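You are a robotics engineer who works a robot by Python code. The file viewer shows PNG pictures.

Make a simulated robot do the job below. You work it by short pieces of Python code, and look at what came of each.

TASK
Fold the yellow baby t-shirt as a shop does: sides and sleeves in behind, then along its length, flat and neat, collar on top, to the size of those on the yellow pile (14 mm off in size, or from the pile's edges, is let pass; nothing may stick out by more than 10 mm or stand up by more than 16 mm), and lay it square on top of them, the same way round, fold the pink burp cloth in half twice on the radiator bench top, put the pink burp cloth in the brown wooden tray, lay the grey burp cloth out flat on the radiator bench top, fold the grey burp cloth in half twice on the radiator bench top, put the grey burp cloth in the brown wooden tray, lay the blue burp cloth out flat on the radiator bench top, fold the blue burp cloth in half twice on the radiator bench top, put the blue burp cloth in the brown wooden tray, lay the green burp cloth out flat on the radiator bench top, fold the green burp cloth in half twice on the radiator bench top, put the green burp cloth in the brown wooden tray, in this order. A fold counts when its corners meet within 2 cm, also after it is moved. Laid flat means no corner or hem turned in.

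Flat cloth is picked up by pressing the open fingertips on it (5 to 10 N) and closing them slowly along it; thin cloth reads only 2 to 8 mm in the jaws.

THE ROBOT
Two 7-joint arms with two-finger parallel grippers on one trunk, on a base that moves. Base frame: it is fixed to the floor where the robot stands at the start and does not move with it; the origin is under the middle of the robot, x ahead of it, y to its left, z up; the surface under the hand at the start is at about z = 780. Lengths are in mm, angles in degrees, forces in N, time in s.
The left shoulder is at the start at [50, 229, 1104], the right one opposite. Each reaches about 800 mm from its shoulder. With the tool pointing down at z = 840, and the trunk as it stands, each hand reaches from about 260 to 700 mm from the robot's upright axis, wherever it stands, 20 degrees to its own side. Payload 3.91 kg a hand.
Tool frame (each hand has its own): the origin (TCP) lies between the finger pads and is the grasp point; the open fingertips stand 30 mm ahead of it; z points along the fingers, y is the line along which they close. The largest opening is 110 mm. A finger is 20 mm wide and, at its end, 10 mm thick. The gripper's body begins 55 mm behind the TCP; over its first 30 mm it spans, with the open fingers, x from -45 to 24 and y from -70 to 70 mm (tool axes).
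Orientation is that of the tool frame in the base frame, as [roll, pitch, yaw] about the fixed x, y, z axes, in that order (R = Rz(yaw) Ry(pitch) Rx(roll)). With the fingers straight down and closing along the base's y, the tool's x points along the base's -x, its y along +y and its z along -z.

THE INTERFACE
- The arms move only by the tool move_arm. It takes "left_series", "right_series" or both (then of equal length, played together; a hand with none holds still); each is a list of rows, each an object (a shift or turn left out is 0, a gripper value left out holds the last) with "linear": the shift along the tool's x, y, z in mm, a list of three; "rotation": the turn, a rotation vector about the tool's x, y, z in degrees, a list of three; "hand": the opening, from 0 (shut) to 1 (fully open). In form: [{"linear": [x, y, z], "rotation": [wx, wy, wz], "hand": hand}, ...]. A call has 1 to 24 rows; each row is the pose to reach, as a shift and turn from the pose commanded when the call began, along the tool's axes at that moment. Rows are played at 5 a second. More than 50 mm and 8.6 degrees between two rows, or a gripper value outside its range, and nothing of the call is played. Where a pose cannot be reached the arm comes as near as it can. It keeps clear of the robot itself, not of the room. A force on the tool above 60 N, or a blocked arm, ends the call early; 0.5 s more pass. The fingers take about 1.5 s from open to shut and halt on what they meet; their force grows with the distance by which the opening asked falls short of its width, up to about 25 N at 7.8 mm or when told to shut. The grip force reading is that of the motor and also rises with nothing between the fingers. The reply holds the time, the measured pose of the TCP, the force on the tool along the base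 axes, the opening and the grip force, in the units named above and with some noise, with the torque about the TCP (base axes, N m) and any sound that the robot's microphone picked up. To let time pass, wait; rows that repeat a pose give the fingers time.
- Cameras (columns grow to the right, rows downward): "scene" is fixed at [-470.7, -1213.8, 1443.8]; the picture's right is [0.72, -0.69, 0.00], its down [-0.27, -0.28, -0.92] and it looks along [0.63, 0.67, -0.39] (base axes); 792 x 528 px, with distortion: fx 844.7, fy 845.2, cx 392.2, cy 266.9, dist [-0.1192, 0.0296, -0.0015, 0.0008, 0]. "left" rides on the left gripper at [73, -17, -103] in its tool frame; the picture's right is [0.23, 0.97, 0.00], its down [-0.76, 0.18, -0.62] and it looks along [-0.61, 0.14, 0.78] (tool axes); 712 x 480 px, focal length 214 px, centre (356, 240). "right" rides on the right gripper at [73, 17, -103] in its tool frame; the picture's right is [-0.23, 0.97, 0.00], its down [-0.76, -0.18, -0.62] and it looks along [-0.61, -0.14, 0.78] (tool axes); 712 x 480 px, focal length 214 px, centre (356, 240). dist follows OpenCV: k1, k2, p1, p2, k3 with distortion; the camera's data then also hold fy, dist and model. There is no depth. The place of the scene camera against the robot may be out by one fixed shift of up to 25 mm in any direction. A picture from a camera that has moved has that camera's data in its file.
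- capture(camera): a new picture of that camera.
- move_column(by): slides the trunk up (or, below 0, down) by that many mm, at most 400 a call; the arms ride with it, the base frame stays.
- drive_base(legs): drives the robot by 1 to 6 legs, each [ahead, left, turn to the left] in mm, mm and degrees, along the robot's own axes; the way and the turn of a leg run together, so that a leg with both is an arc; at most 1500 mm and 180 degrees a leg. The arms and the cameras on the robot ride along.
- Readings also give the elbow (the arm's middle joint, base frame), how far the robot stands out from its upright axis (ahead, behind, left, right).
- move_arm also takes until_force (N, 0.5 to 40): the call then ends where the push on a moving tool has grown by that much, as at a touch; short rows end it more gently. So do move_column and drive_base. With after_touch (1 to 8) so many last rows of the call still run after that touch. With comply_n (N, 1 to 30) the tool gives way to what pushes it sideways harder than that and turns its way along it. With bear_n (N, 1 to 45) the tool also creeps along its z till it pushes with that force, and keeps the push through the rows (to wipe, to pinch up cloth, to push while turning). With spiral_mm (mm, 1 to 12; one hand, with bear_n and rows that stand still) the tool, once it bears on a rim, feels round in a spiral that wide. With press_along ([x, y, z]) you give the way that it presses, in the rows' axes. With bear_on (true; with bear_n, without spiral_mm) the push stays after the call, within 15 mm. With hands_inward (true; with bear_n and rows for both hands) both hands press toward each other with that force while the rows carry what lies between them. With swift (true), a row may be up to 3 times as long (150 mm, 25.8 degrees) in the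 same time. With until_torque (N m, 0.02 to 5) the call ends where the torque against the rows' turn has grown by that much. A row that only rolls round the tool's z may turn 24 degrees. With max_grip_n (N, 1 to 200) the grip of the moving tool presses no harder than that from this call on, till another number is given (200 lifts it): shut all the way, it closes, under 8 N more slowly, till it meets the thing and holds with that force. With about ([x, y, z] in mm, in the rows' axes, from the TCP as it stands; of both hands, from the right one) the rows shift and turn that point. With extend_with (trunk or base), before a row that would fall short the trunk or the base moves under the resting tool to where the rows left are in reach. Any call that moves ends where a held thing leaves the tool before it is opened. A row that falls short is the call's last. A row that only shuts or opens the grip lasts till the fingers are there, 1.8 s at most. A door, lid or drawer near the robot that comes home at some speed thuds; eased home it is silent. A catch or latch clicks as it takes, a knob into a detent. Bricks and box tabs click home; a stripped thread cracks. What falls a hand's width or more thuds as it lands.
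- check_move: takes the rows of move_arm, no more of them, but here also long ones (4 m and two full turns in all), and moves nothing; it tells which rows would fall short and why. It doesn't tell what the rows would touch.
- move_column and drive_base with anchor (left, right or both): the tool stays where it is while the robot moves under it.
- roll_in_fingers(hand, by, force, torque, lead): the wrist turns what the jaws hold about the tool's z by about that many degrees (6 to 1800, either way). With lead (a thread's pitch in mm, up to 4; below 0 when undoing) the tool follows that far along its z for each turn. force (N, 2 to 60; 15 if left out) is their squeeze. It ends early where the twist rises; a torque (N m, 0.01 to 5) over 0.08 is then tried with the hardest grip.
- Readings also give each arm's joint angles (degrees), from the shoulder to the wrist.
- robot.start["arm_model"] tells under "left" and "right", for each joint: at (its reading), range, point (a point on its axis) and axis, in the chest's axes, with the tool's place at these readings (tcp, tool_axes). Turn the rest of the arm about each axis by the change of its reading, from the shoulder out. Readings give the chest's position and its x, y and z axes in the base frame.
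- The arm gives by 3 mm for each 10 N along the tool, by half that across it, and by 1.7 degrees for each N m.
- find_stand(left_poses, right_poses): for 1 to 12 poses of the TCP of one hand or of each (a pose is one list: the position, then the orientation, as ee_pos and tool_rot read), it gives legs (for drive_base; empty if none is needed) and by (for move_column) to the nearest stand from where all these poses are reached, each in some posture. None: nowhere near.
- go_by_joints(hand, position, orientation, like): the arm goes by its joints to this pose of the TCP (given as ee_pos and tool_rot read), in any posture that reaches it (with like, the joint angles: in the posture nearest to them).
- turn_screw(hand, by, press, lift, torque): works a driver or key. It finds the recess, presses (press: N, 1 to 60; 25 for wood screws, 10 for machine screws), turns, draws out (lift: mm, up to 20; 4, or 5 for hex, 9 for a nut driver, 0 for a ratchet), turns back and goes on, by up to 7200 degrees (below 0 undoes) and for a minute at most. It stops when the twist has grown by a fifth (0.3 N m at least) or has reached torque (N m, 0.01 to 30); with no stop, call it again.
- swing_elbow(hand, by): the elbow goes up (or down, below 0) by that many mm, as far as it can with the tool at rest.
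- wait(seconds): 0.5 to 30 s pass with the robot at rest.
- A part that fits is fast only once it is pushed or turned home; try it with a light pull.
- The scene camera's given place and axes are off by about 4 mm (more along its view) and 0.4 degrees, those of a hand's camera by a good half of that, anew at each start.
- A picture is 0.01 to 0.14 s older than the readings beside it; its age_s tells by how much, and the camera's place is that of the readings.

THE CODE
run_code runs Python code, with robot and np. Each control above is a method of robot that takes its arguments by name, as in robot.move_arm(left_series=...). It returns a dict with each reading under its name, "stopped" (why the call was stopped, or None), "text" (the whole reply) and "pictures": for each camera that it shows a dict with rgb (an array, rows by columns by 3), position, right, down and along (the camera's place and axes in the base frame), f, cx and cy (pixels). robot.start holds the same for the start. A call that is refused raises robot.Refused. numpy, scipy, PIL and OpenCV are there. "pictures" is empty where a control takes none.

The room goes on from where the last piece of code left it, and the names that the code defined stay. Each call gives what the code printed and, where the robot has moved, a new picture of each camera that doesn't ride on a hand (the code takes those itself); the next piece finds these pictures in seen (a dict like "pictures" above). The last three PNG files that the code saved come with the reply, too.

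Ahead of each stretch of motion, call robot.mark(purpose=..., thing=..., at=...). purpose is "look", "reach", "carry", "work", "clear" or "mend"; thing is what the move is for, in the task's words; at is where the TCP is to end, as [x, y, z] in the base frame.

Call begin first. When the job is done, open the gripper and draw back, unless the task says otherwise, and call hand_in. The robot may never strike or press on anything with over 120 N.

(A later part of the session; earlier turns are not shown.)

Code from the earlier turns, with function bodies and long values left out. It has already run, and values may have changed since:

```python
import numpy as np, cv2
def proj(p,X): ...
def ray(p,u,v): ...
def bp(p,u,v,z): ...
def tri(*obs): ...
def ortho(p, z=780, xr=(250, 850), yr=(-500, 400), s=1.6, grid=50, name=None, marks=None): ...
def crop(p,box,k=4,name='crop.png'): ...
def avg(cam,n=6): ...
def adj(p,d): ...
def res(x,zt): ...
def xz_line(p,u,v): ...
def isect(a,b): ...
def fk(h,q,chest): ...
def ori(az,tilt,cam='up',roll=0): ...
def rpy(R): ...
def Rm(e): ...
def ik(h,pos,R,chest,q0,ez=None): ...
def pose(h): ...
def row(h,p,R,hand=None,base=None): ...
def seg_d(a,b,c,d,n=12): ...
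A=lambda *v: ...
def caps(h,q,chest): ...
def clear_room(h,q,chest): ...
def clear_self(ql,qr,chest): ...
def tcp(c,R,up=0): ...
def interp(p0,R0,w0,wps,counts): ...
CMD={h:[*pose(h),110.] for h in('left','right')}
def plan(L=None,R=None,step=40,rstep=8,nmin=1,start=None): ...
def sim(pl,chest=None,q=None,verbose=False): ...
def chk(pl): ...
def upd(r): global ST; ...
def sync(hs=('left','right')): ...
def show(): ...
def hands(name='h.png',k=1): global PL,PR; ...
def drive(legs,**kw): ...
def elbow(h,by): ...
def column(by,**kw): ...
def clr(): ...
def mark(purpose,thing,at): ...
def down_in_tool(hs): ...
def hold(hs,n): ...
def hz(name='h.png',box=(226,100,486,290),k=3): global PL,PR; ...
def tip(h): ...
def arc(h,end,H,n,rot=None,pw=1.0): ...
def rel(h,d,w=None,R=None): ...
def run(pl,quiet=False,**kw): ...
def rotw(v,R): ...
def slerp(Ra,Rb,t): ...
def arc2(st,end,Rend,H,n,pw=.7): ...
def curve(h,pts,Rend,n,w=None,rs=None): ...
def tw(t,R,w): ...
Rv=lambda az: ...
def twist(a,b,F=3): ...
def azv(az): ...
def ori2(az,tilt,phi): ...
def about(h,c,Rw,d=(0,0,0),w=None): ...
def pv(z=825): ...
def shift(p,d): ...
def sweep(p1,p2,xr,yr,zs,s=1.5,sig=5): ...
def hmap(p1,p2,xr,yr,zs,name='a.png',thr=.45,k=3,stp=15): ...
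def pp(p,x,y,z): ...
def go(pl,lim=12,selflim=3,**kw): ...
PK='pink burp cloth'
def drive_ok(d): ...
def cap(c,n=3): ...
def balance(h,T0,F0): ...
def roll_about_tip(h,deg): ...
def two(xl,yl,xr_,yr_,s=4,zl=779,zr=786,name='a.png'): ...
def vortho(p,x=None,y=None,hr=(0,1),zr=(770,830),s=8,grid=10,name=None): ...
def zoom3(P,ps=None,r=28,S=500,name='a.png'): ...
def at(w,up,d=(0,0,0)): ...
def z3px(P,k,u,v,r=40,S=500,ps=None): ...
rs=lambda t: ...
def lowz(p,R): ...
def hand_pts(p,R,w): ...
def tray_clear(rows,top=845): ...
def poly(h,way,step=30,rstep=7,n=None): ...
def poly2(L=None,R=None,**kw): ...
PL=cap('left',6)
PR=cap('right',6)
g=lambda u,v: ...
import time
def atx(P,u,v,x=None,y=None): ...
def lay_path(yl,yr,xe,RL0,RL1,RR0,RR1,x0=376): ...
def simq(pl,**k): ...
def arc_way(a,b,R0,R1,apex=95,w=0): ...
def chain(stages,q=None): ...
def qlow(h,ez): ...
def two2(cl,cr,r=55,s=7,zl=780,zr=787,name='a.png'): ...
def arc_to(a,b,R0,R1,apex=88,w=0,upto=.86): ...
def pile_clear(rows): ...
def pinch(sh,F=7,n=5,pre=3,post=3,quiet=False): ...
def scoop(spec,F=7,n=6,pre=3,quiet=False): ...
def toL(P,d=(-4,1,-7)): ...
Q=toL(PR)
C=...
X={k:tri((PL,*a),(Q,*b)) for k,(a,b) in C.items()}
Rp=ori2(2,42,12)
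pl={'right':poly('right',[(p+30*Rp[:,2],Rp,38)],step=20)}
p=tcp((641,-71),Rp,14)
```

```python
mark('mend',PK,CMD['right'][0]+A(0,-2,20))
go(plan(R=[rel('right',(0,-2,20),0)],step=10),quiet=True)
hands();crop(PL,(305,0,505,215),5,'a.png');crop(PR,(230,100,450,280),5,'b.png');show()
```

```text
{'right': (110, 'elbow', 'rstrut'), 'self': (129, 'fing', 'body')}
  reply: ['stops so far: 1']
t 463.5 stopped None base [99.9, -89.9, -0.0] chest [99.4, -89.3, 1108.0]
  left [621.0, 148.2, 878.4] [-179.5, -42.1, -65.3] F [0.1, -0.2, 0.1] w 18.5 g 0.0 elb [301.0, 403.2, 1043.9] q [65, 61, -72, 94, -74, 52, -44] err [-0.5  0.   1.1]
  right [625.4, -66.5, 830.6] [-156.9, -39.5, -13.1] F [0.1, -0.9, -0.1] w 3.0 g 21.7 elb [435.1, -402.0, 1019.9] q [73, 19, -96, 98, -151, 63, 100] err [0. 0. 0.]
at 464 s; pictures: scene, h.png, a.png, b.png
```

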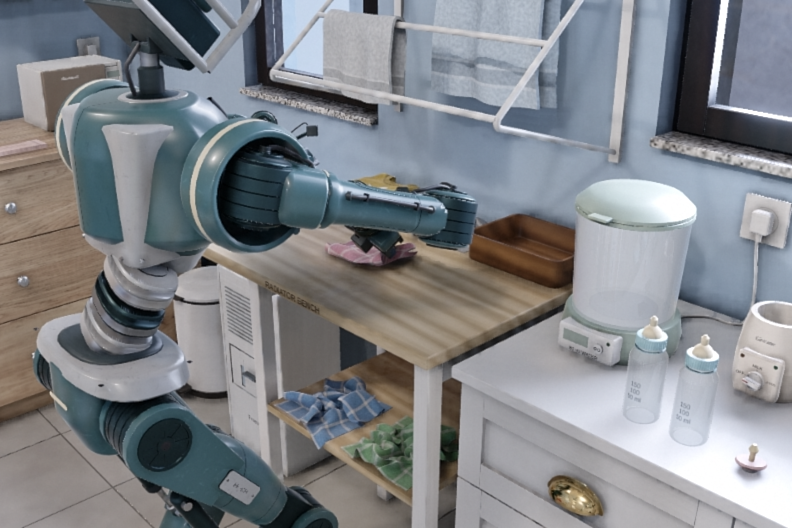

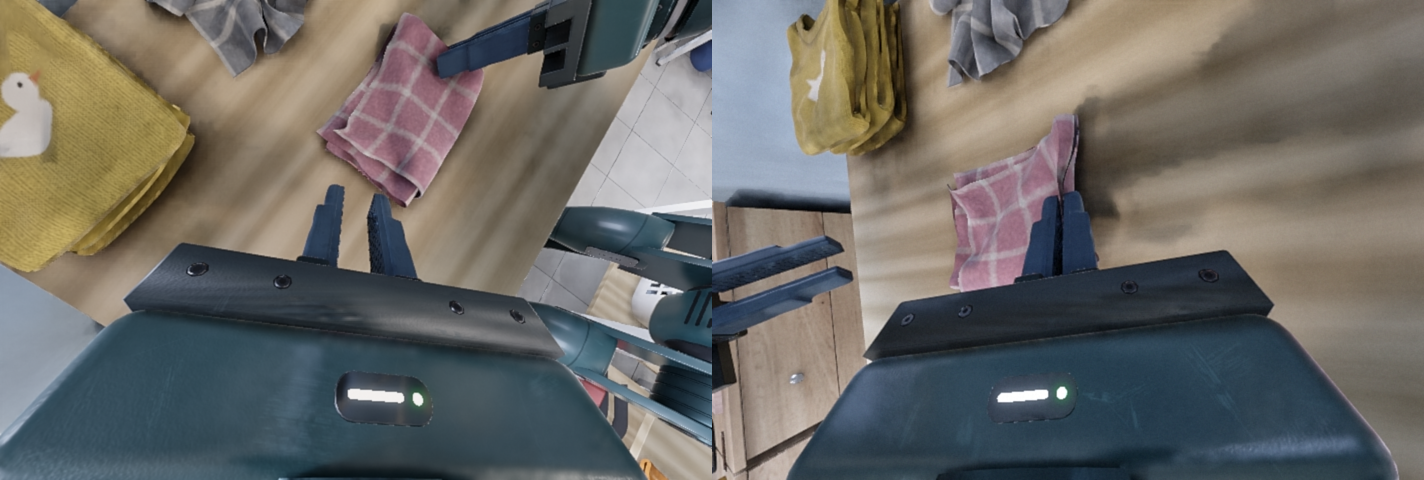

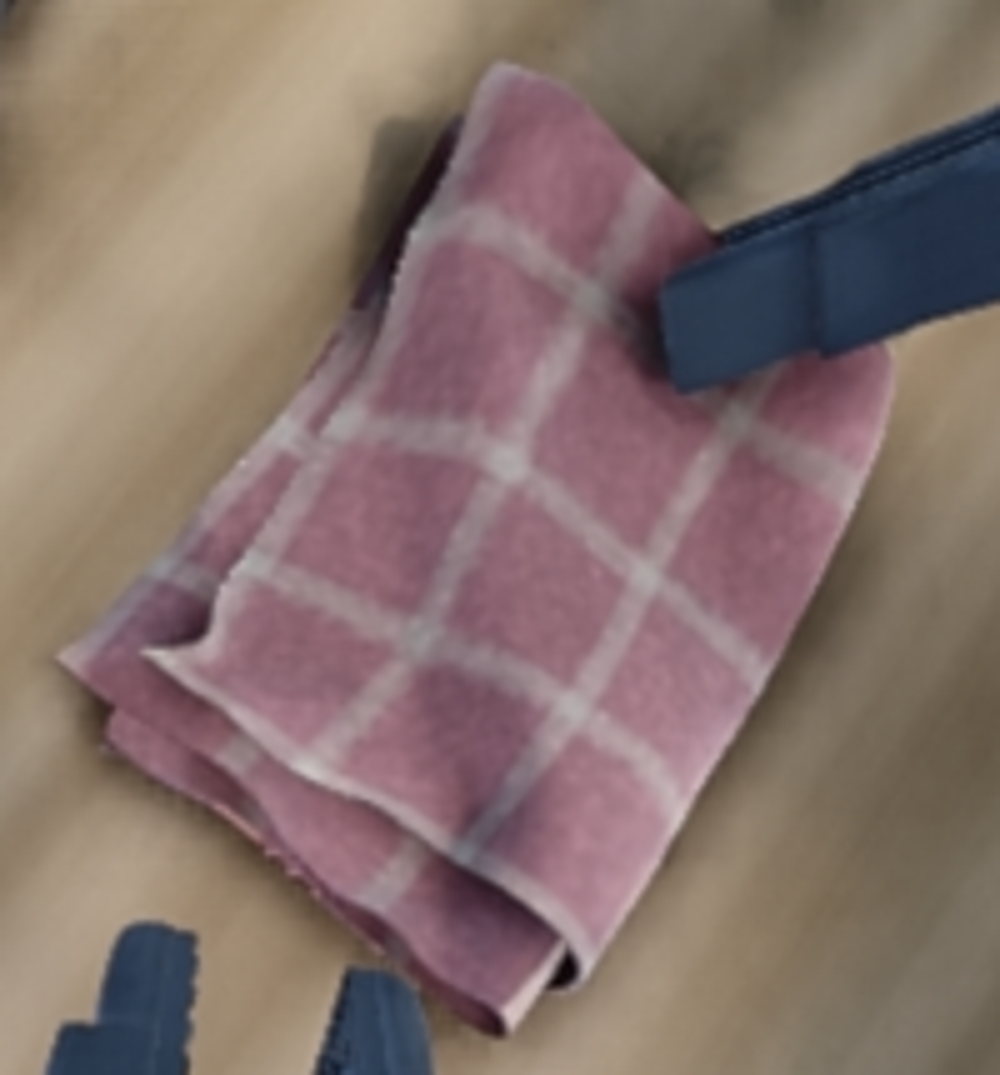

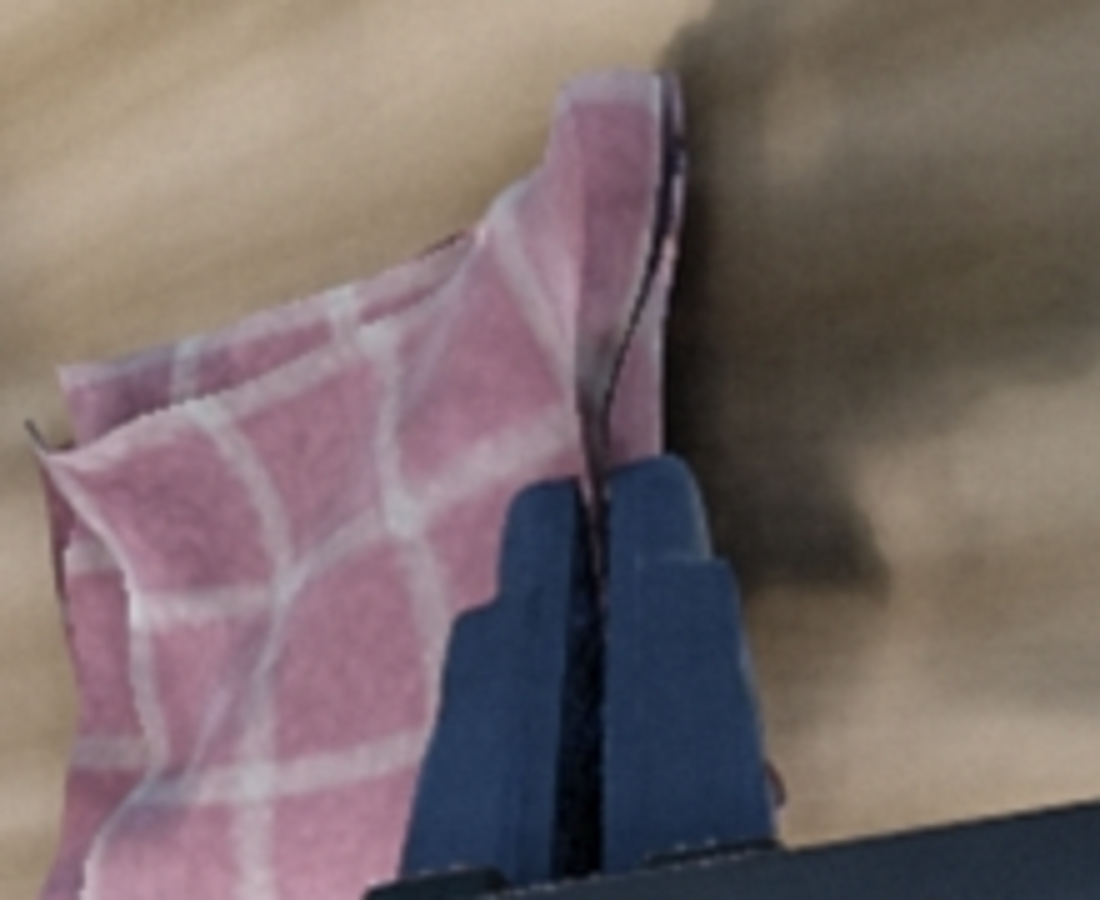

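```python
print('lower edge',bp(PR,362.6,180,790).round(),bp(PR,367,132,790).round(),bp(PR,387,258,792).round())
Q=toL(PR)
print('upper corner',tri((PL,305+503/5,62/5),(Q,230+660/5,100+72/5)))
print('lower corner',tri((PL,305+462/5,118/5),(Q,230+685/5,100+150/5)))
print('L2',tri((PL,305+143/5,650/5),(Q,230+27/5,100+422/5)),'L3',tri((PL,305+57/5,657/5),(Q,230+60/5,100+370/5)),'L4',bp(PL,305+114/5,708/5,791),'L1',bp(PL,305+101/5,748/5,781))
print(tip('right'))
```

```text
lower edge [668. -61. 790.] [704. -70. 790.] [606. -72. 792.]
upper corner (array([701.1, -75.1, 805.1]), [0.8, 0.8])
lower corner (array([701.9, -72.2, 791.5]), [4.5, 4.5])
L2 (array([690.8,  69.1, 798.3]), [1.1, 1.1]) L3 (array([707.2,  75.1, 785. ]), [0.7, 0.7]) L4 [689.41475263  79.38015226 791.        ] L1 [689.42159755  83.84716119 781.        ]
[645.16328124 -59.01445599 809.30729361]
at 464 s; pictures: none, as the robot has not moved
```

```python
PRp=PR
mark('mend',PK,CMD['right'][0]+A(0,4,30))
go(plan(R=[rel('right',(0,4,30),0)],step=10),quiet=True)
hands();S=cap('scene',2);crop(PL,(305,0,505,215),5,'a.png');crop(PR,(230,100,450,280),5,'b.png');crop(S,(310,200,450,300),8,'s.png')
```

```text
{'right': (99, 'elbow', 'rstrut'), 'self': (132, 'fing', 'body')}
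  reply: ['stops so far: 1']
at 465 s; pictures: scene, a.png, b.png, s.png
```

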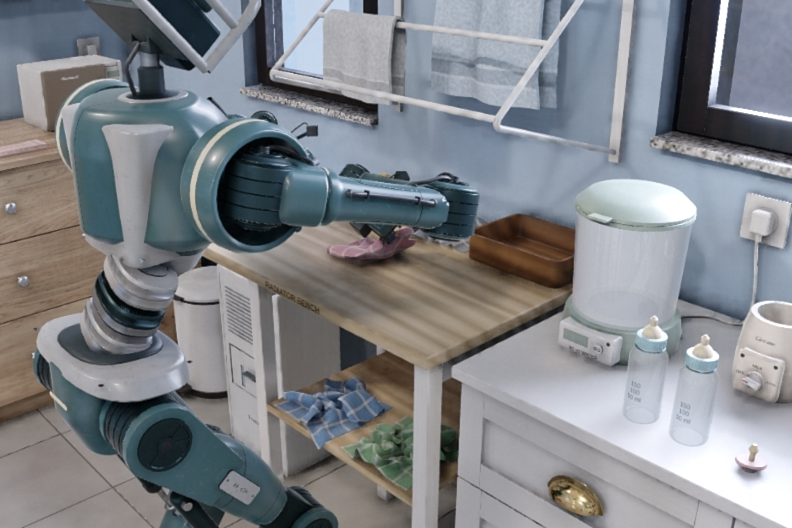

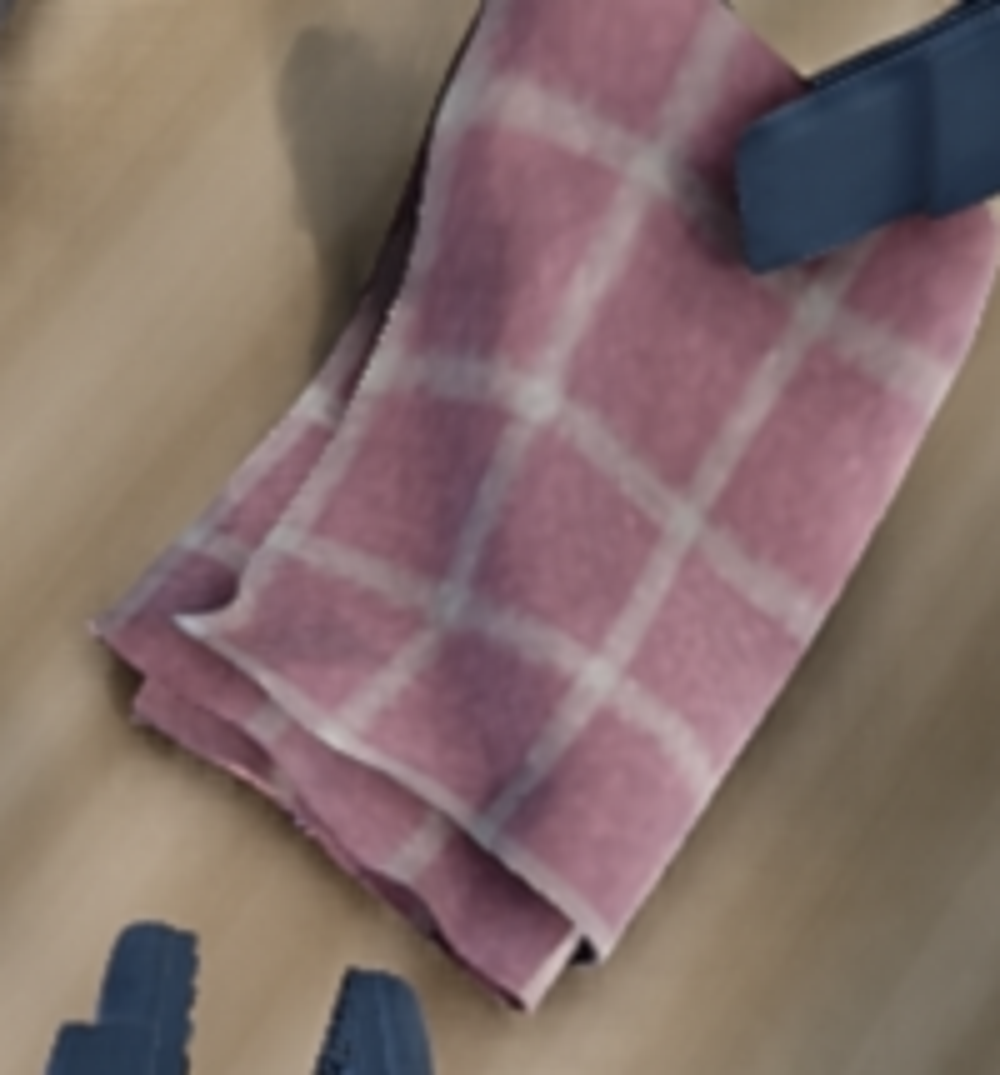

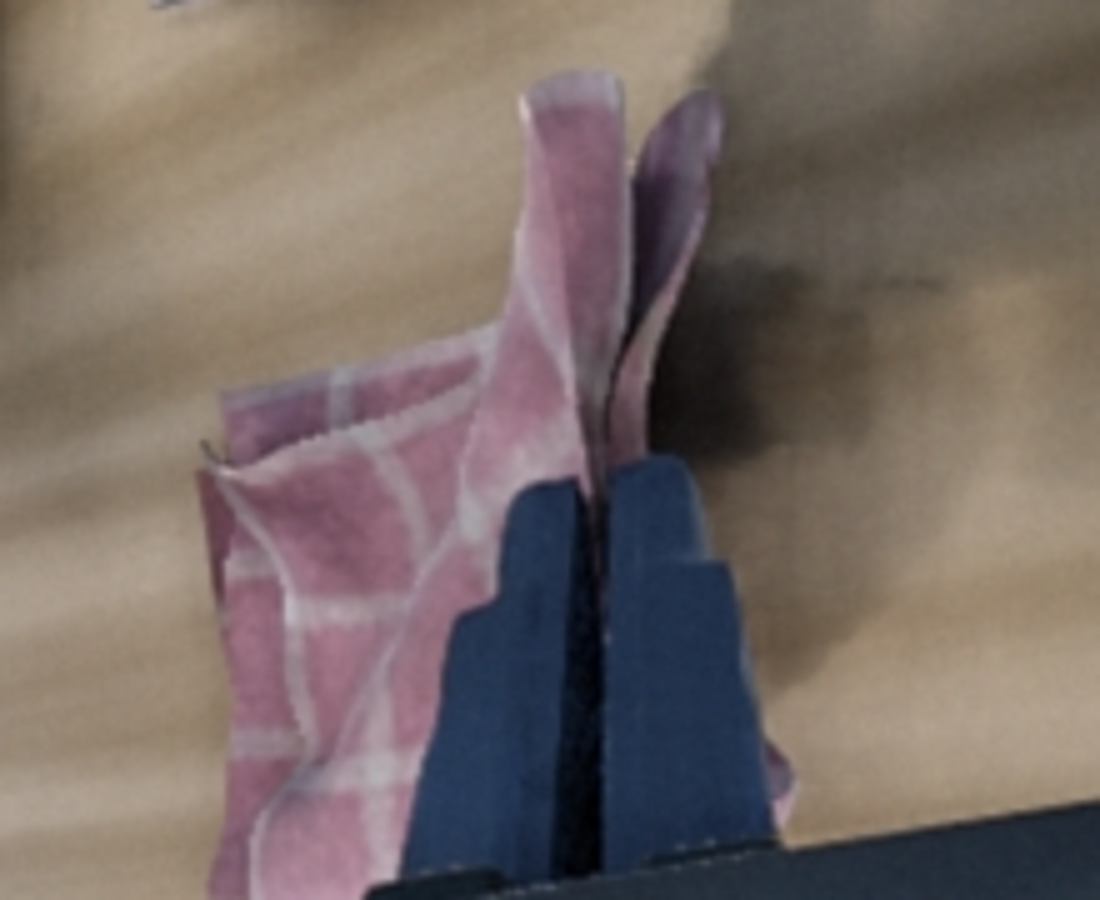

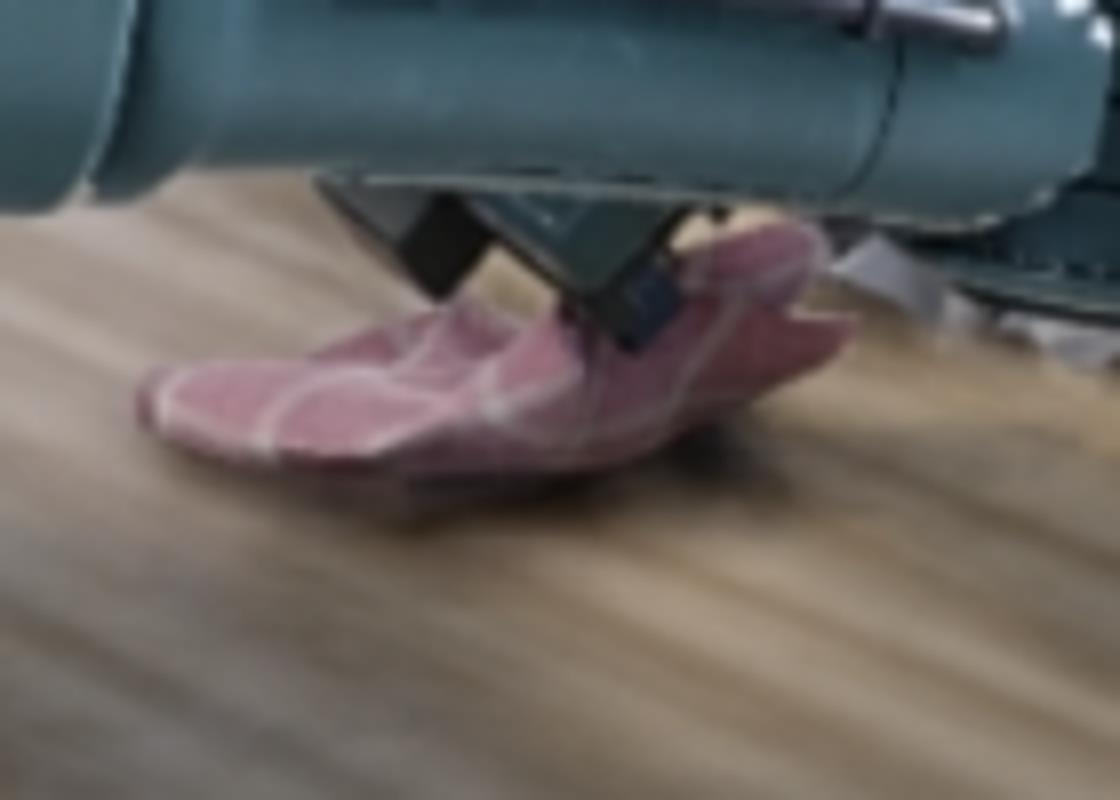

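```python
Rh=ori2(2,45,8)
pl={'right':poly('right',[((646,-40,875),ori2(2,43,14),0),((646,-15,905),Rh,0)],step=14)}
mark('mend',PK,pl['right'][-1][0])
go(pl,quiet=True)
hands();S=cap('scene',2);crop(PL,(305,0,555,215),4,'a.png');crop(PR,(230,100,450,280),5,'b.png');crop(S,(310,180,450,290),8,'s.png')
```

```text
{'right': (59, 'cam', 'bar'), 'self': (99, 'body', 'body')}
  reply: ['stops so far: 1']
at 467 s; pictures: scene, a.png, b.png, s.png
```

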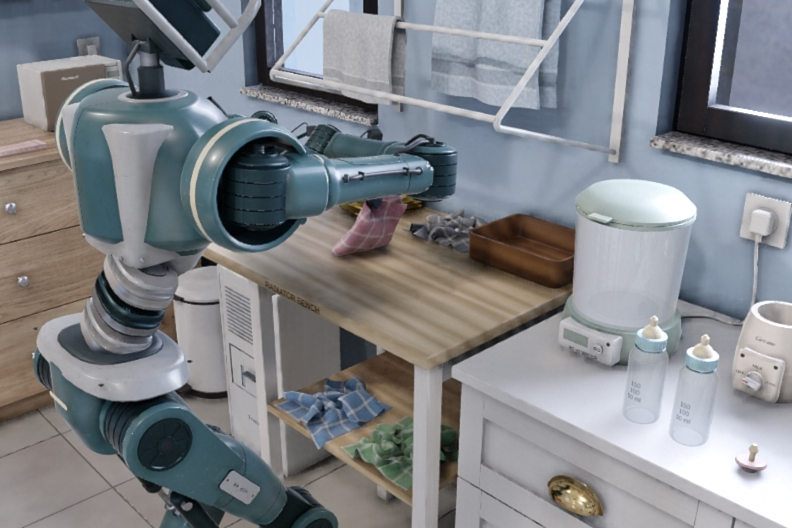

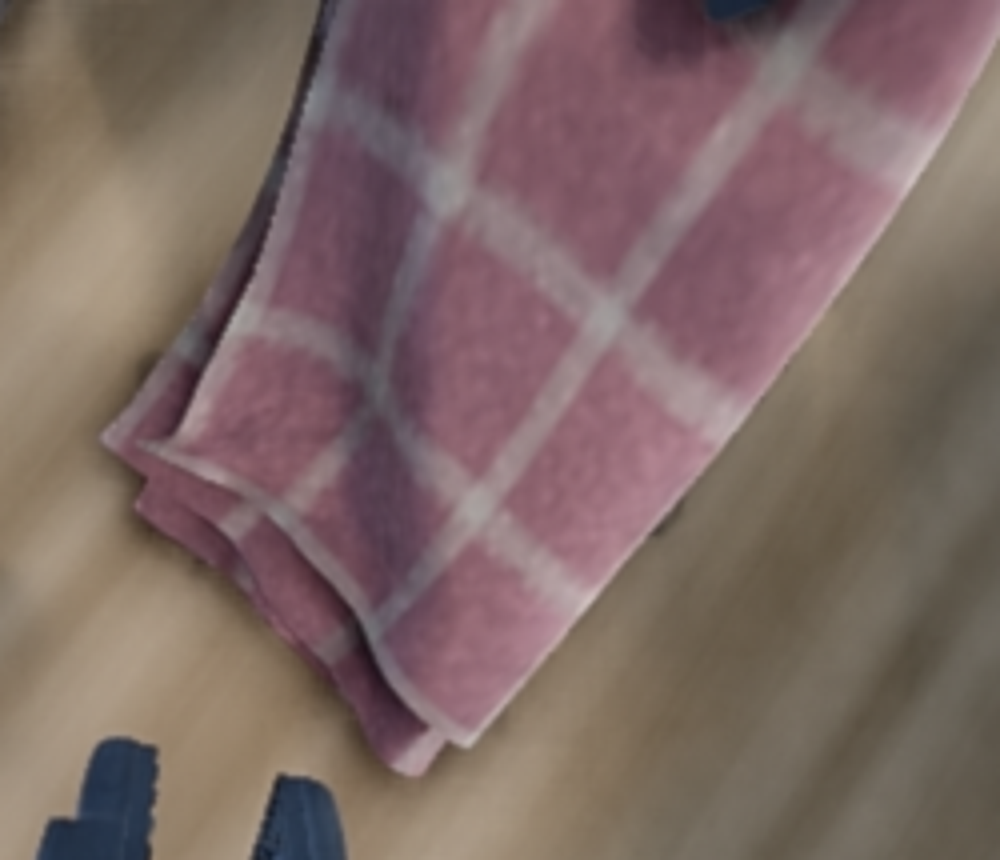

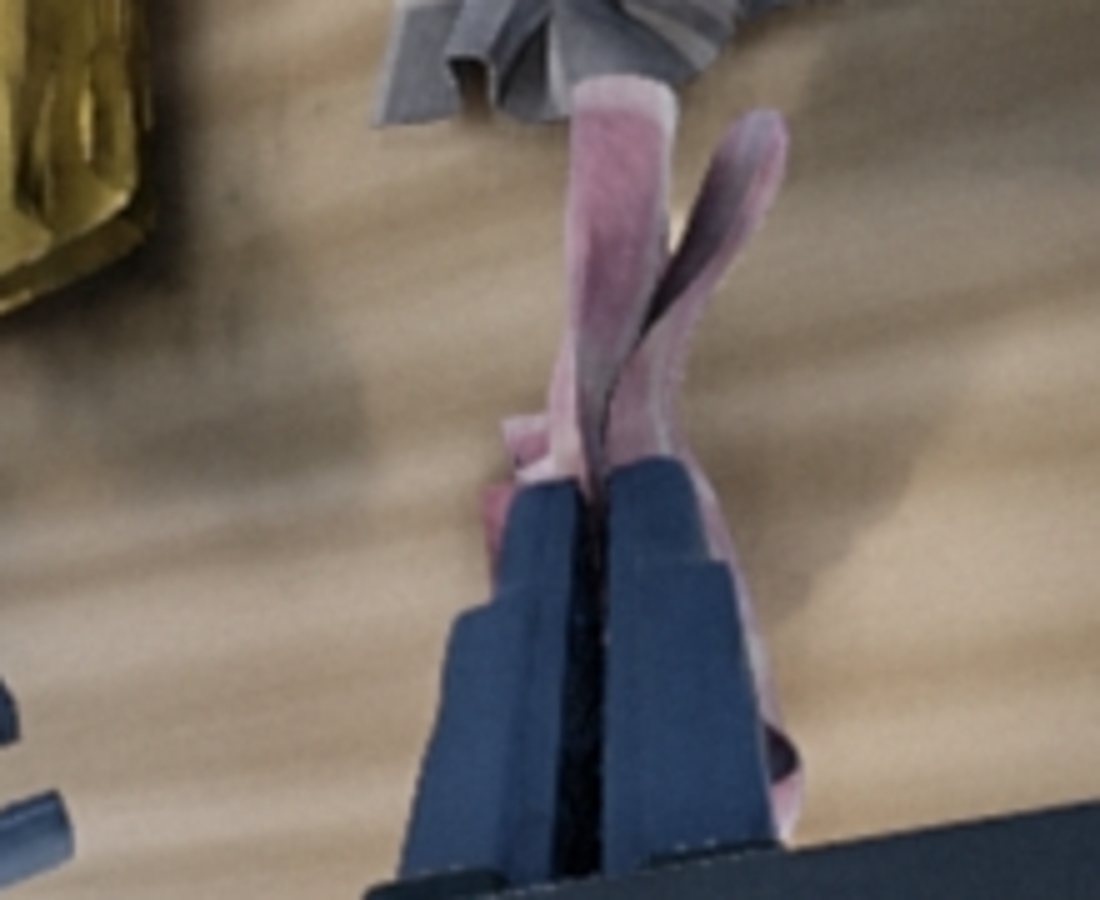

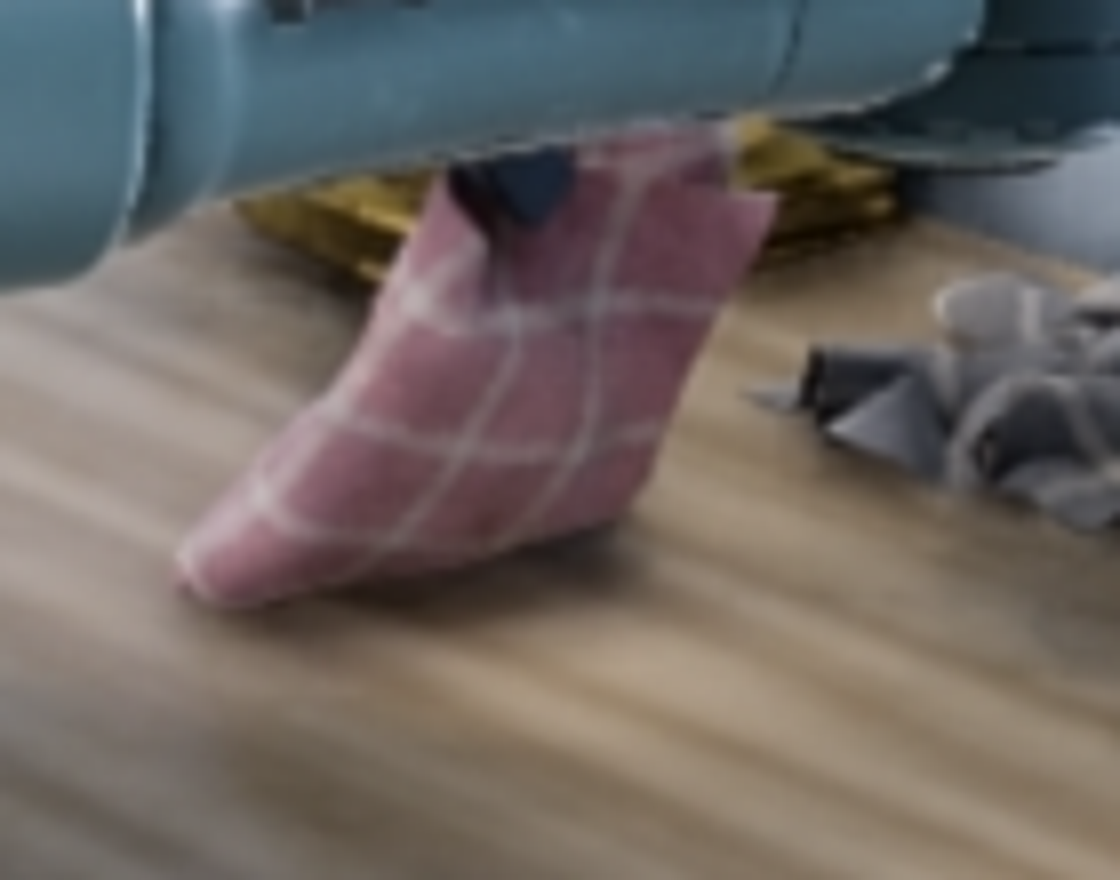

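```python
Rh=ori2(2,47,6)
pl={'right':poly('right',[((658,-2,940),Rh,0)],step=12)}
mark('mend',PK,pl['right'][-1][0])
go(pl,quiet=True);time.sleep(1)
hands();S=cap('scene',2);crop(PL,(305,0,555,215),4,'a.png');crop(PR,(230,100,450,280),5,'b.png');crop(S,(310,180,450,290),8,'s.png')
```

```text
{'right': (28, 'cam', 'bar'), 'self': (84, 'cam', 'body')}
  reply: ['stops so far: 1']
at 469 s; pictures: scene, a.png, b.png, s.png
```

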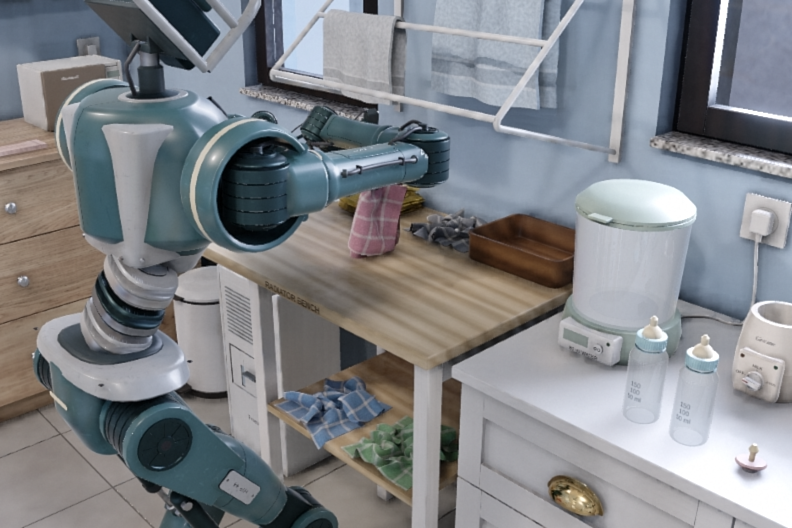

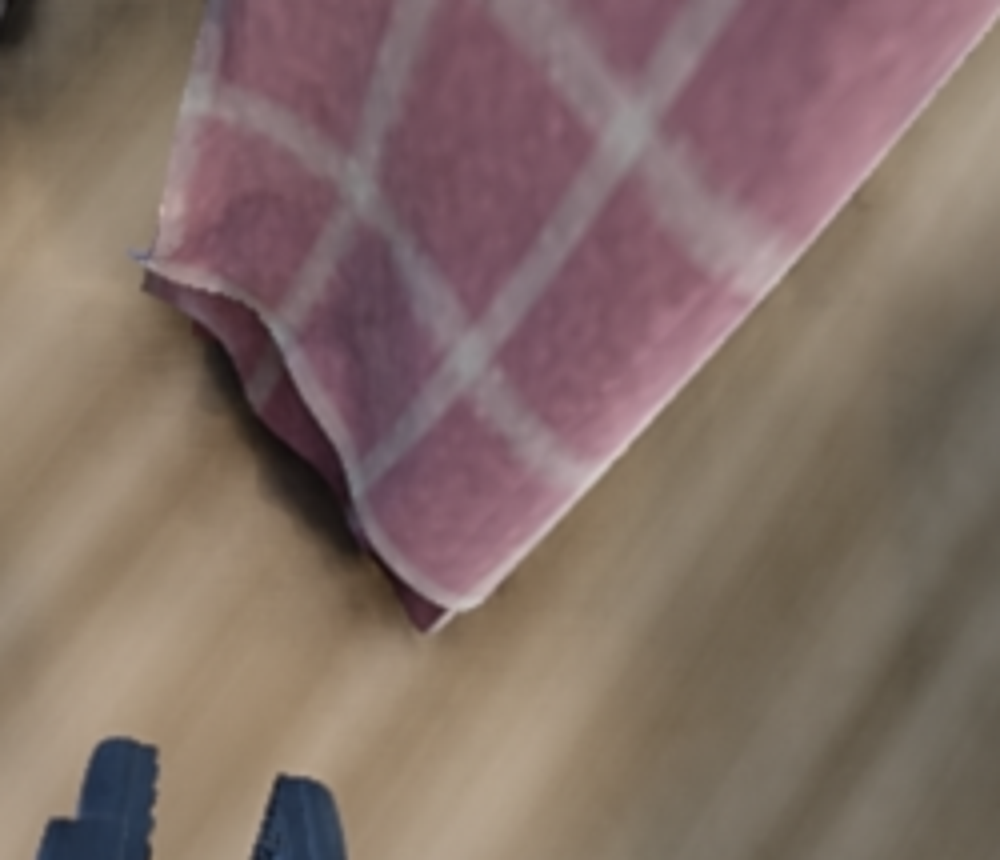

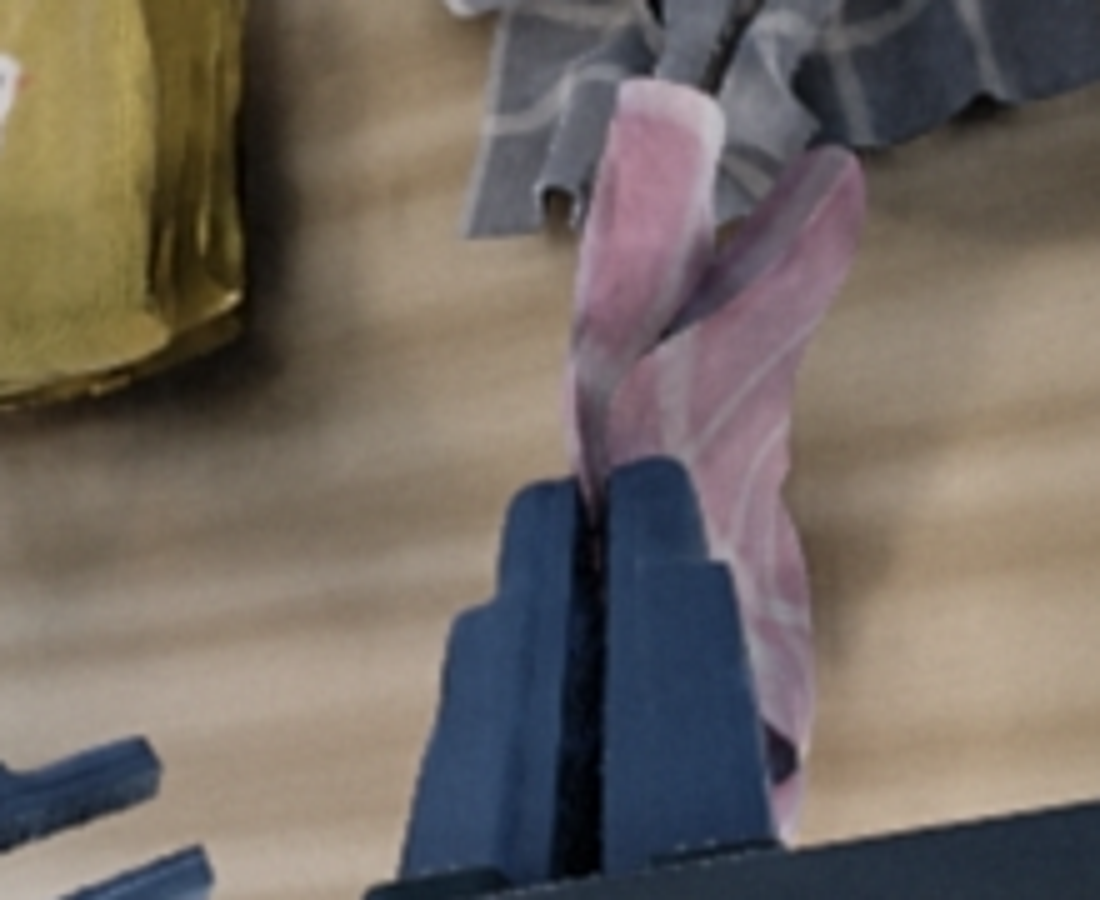

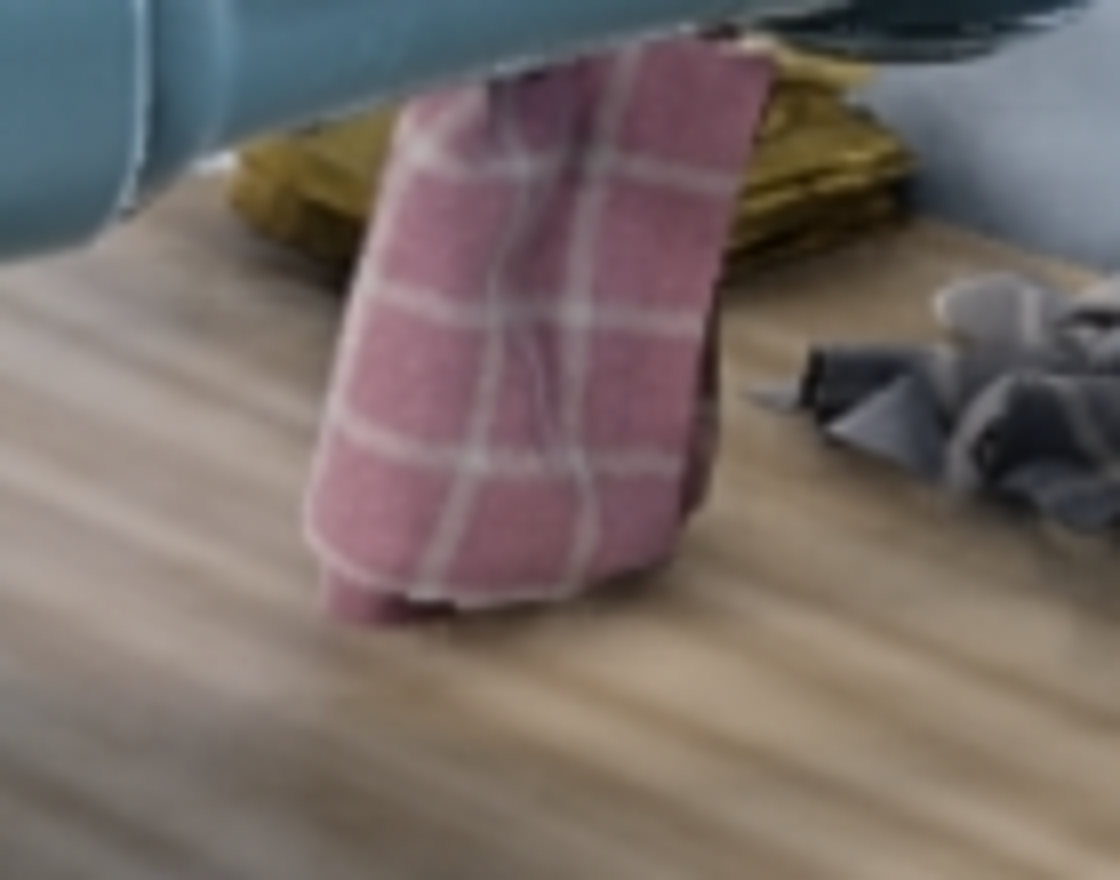

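```python
Re=ori2(2,42,16)
pl={'right':poly('right',[((656,-38,916),ori2(2,46,8),0),((652,-90,860),ori2(2,44,12),0),((650,-128,816),Re,0),((650,-142,803),Re,0)],step=16)}
mark('mend',PK,pl['right'][-1][0])
go(pl,quiet=True)
pl=poly2(R=[((650,-144,806),Re,22),((648,-152,822),Re,30),((640,-160,850),ori2(2,42,8),38)],
         L=[((630,122,855),ori(-65,42),20),((630,105,855),ori(-65,42),20),((630,70,855),ori(-68,42),20)],step=14)
mark('clear',PK,pl['right'][-1][0])
go(pl,quiet=True)
hands();S=cap('scene',2)
two((570,740),(-190,20),(570,740),(-190,20),s=3.6,zl=787,zr=794);crop(S,(340,215,470,300),8,'s.png')
```

```text
{'right': (35, 'cam', 'bar'), 'self': (98, 'cam', 'body')}
  reply: ['stops so far: 1']
{'left': (53, 'wrist', 'lstrut'), 'right': (98, 'wrist', 'bar'), 'self': (167, 'fing', 'body')}
  reply: ['stops so far: 1']
cams [ 631.  111. 1003.] [ 607. -201.  993.] tips [630.  70. 855.] [ 640. -160.  850.]
at 473 s; pictures: scene, h.png, a.png, s.png
```

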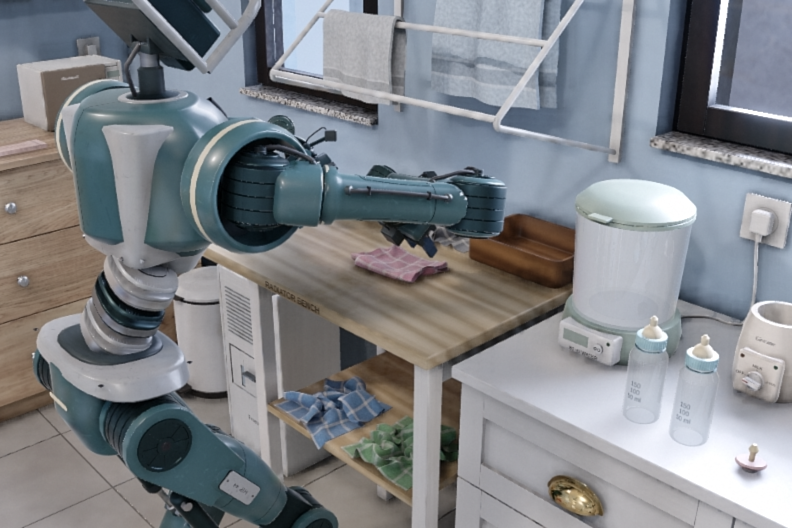

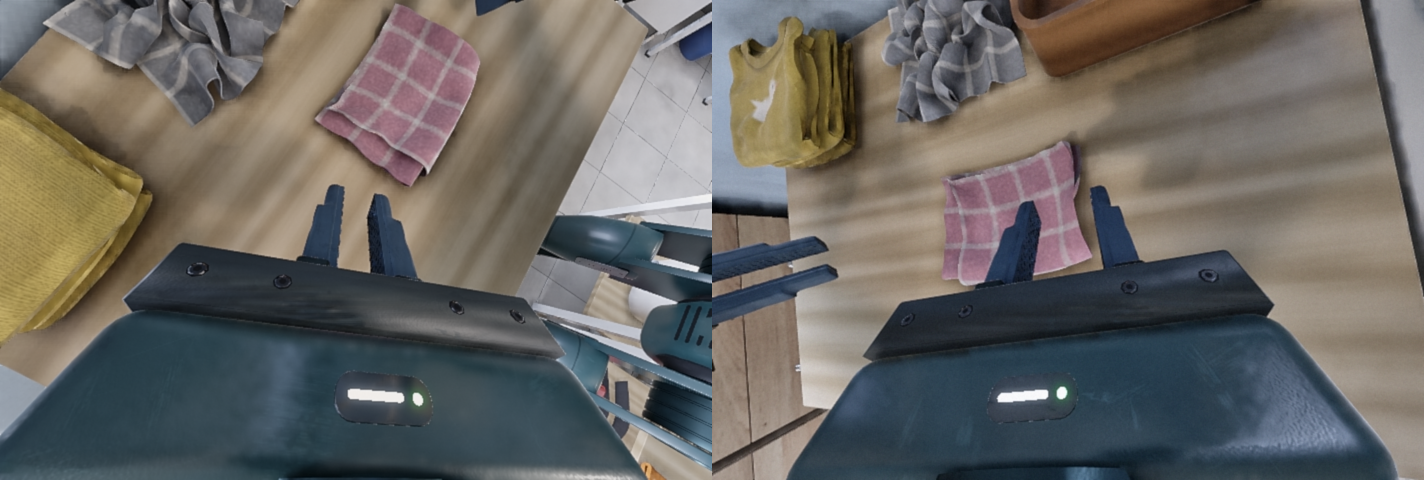

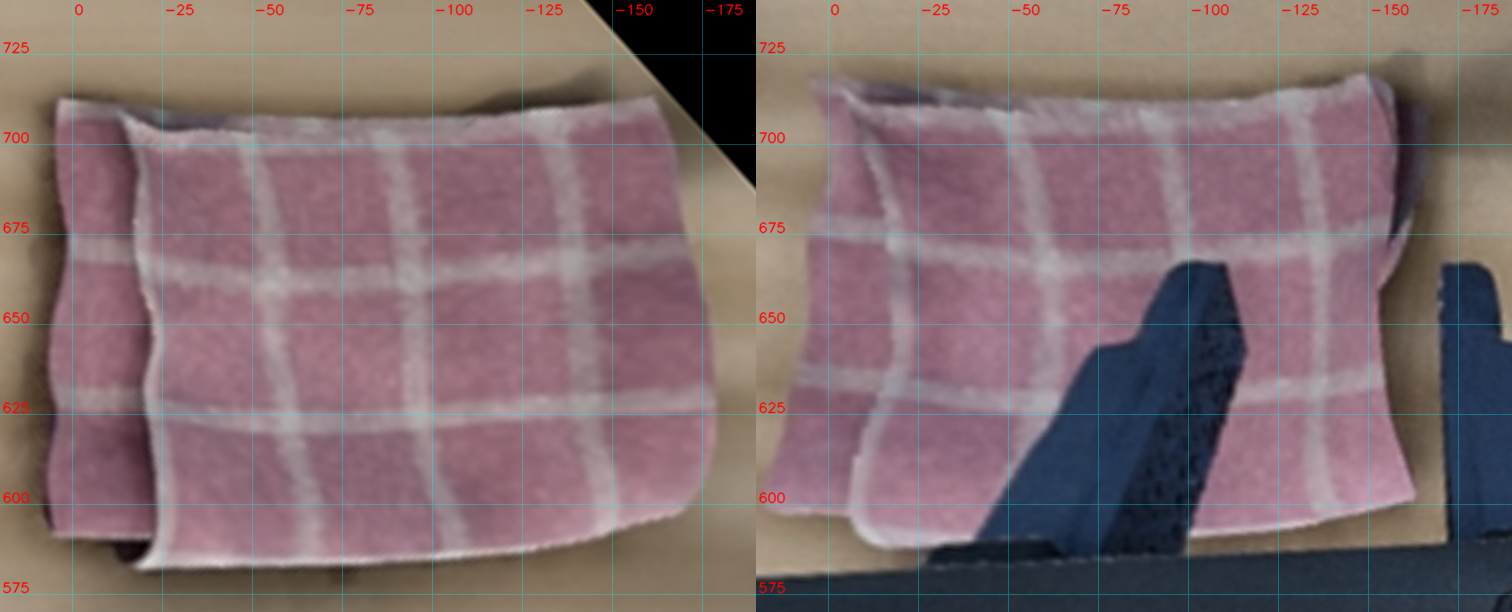

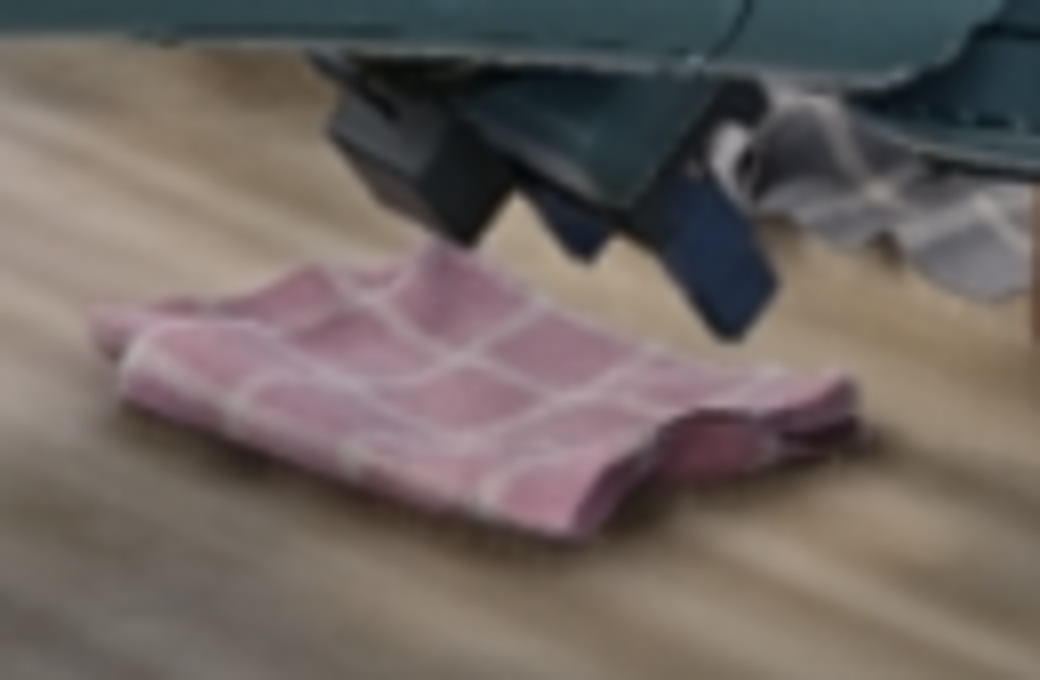

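```python
crop(PL,(300,85,440,200),8,'a.png');crop(PR,(215,125,395,295),6,'b.png')
Q=toL(PR)
print('L3',tri((PL,314,119.5),(Q,231,179)),'L2',tri((PL,328,108),(Q,239,179.5)))
```

```text
L3 (array([712.5,   3.8, 785.3]), [0.0, 0.0]) L2 (array([706.3, -12.5, 790.2]), [0.2, 0.2])
at 473 s; pictures: a.png, b.png
```

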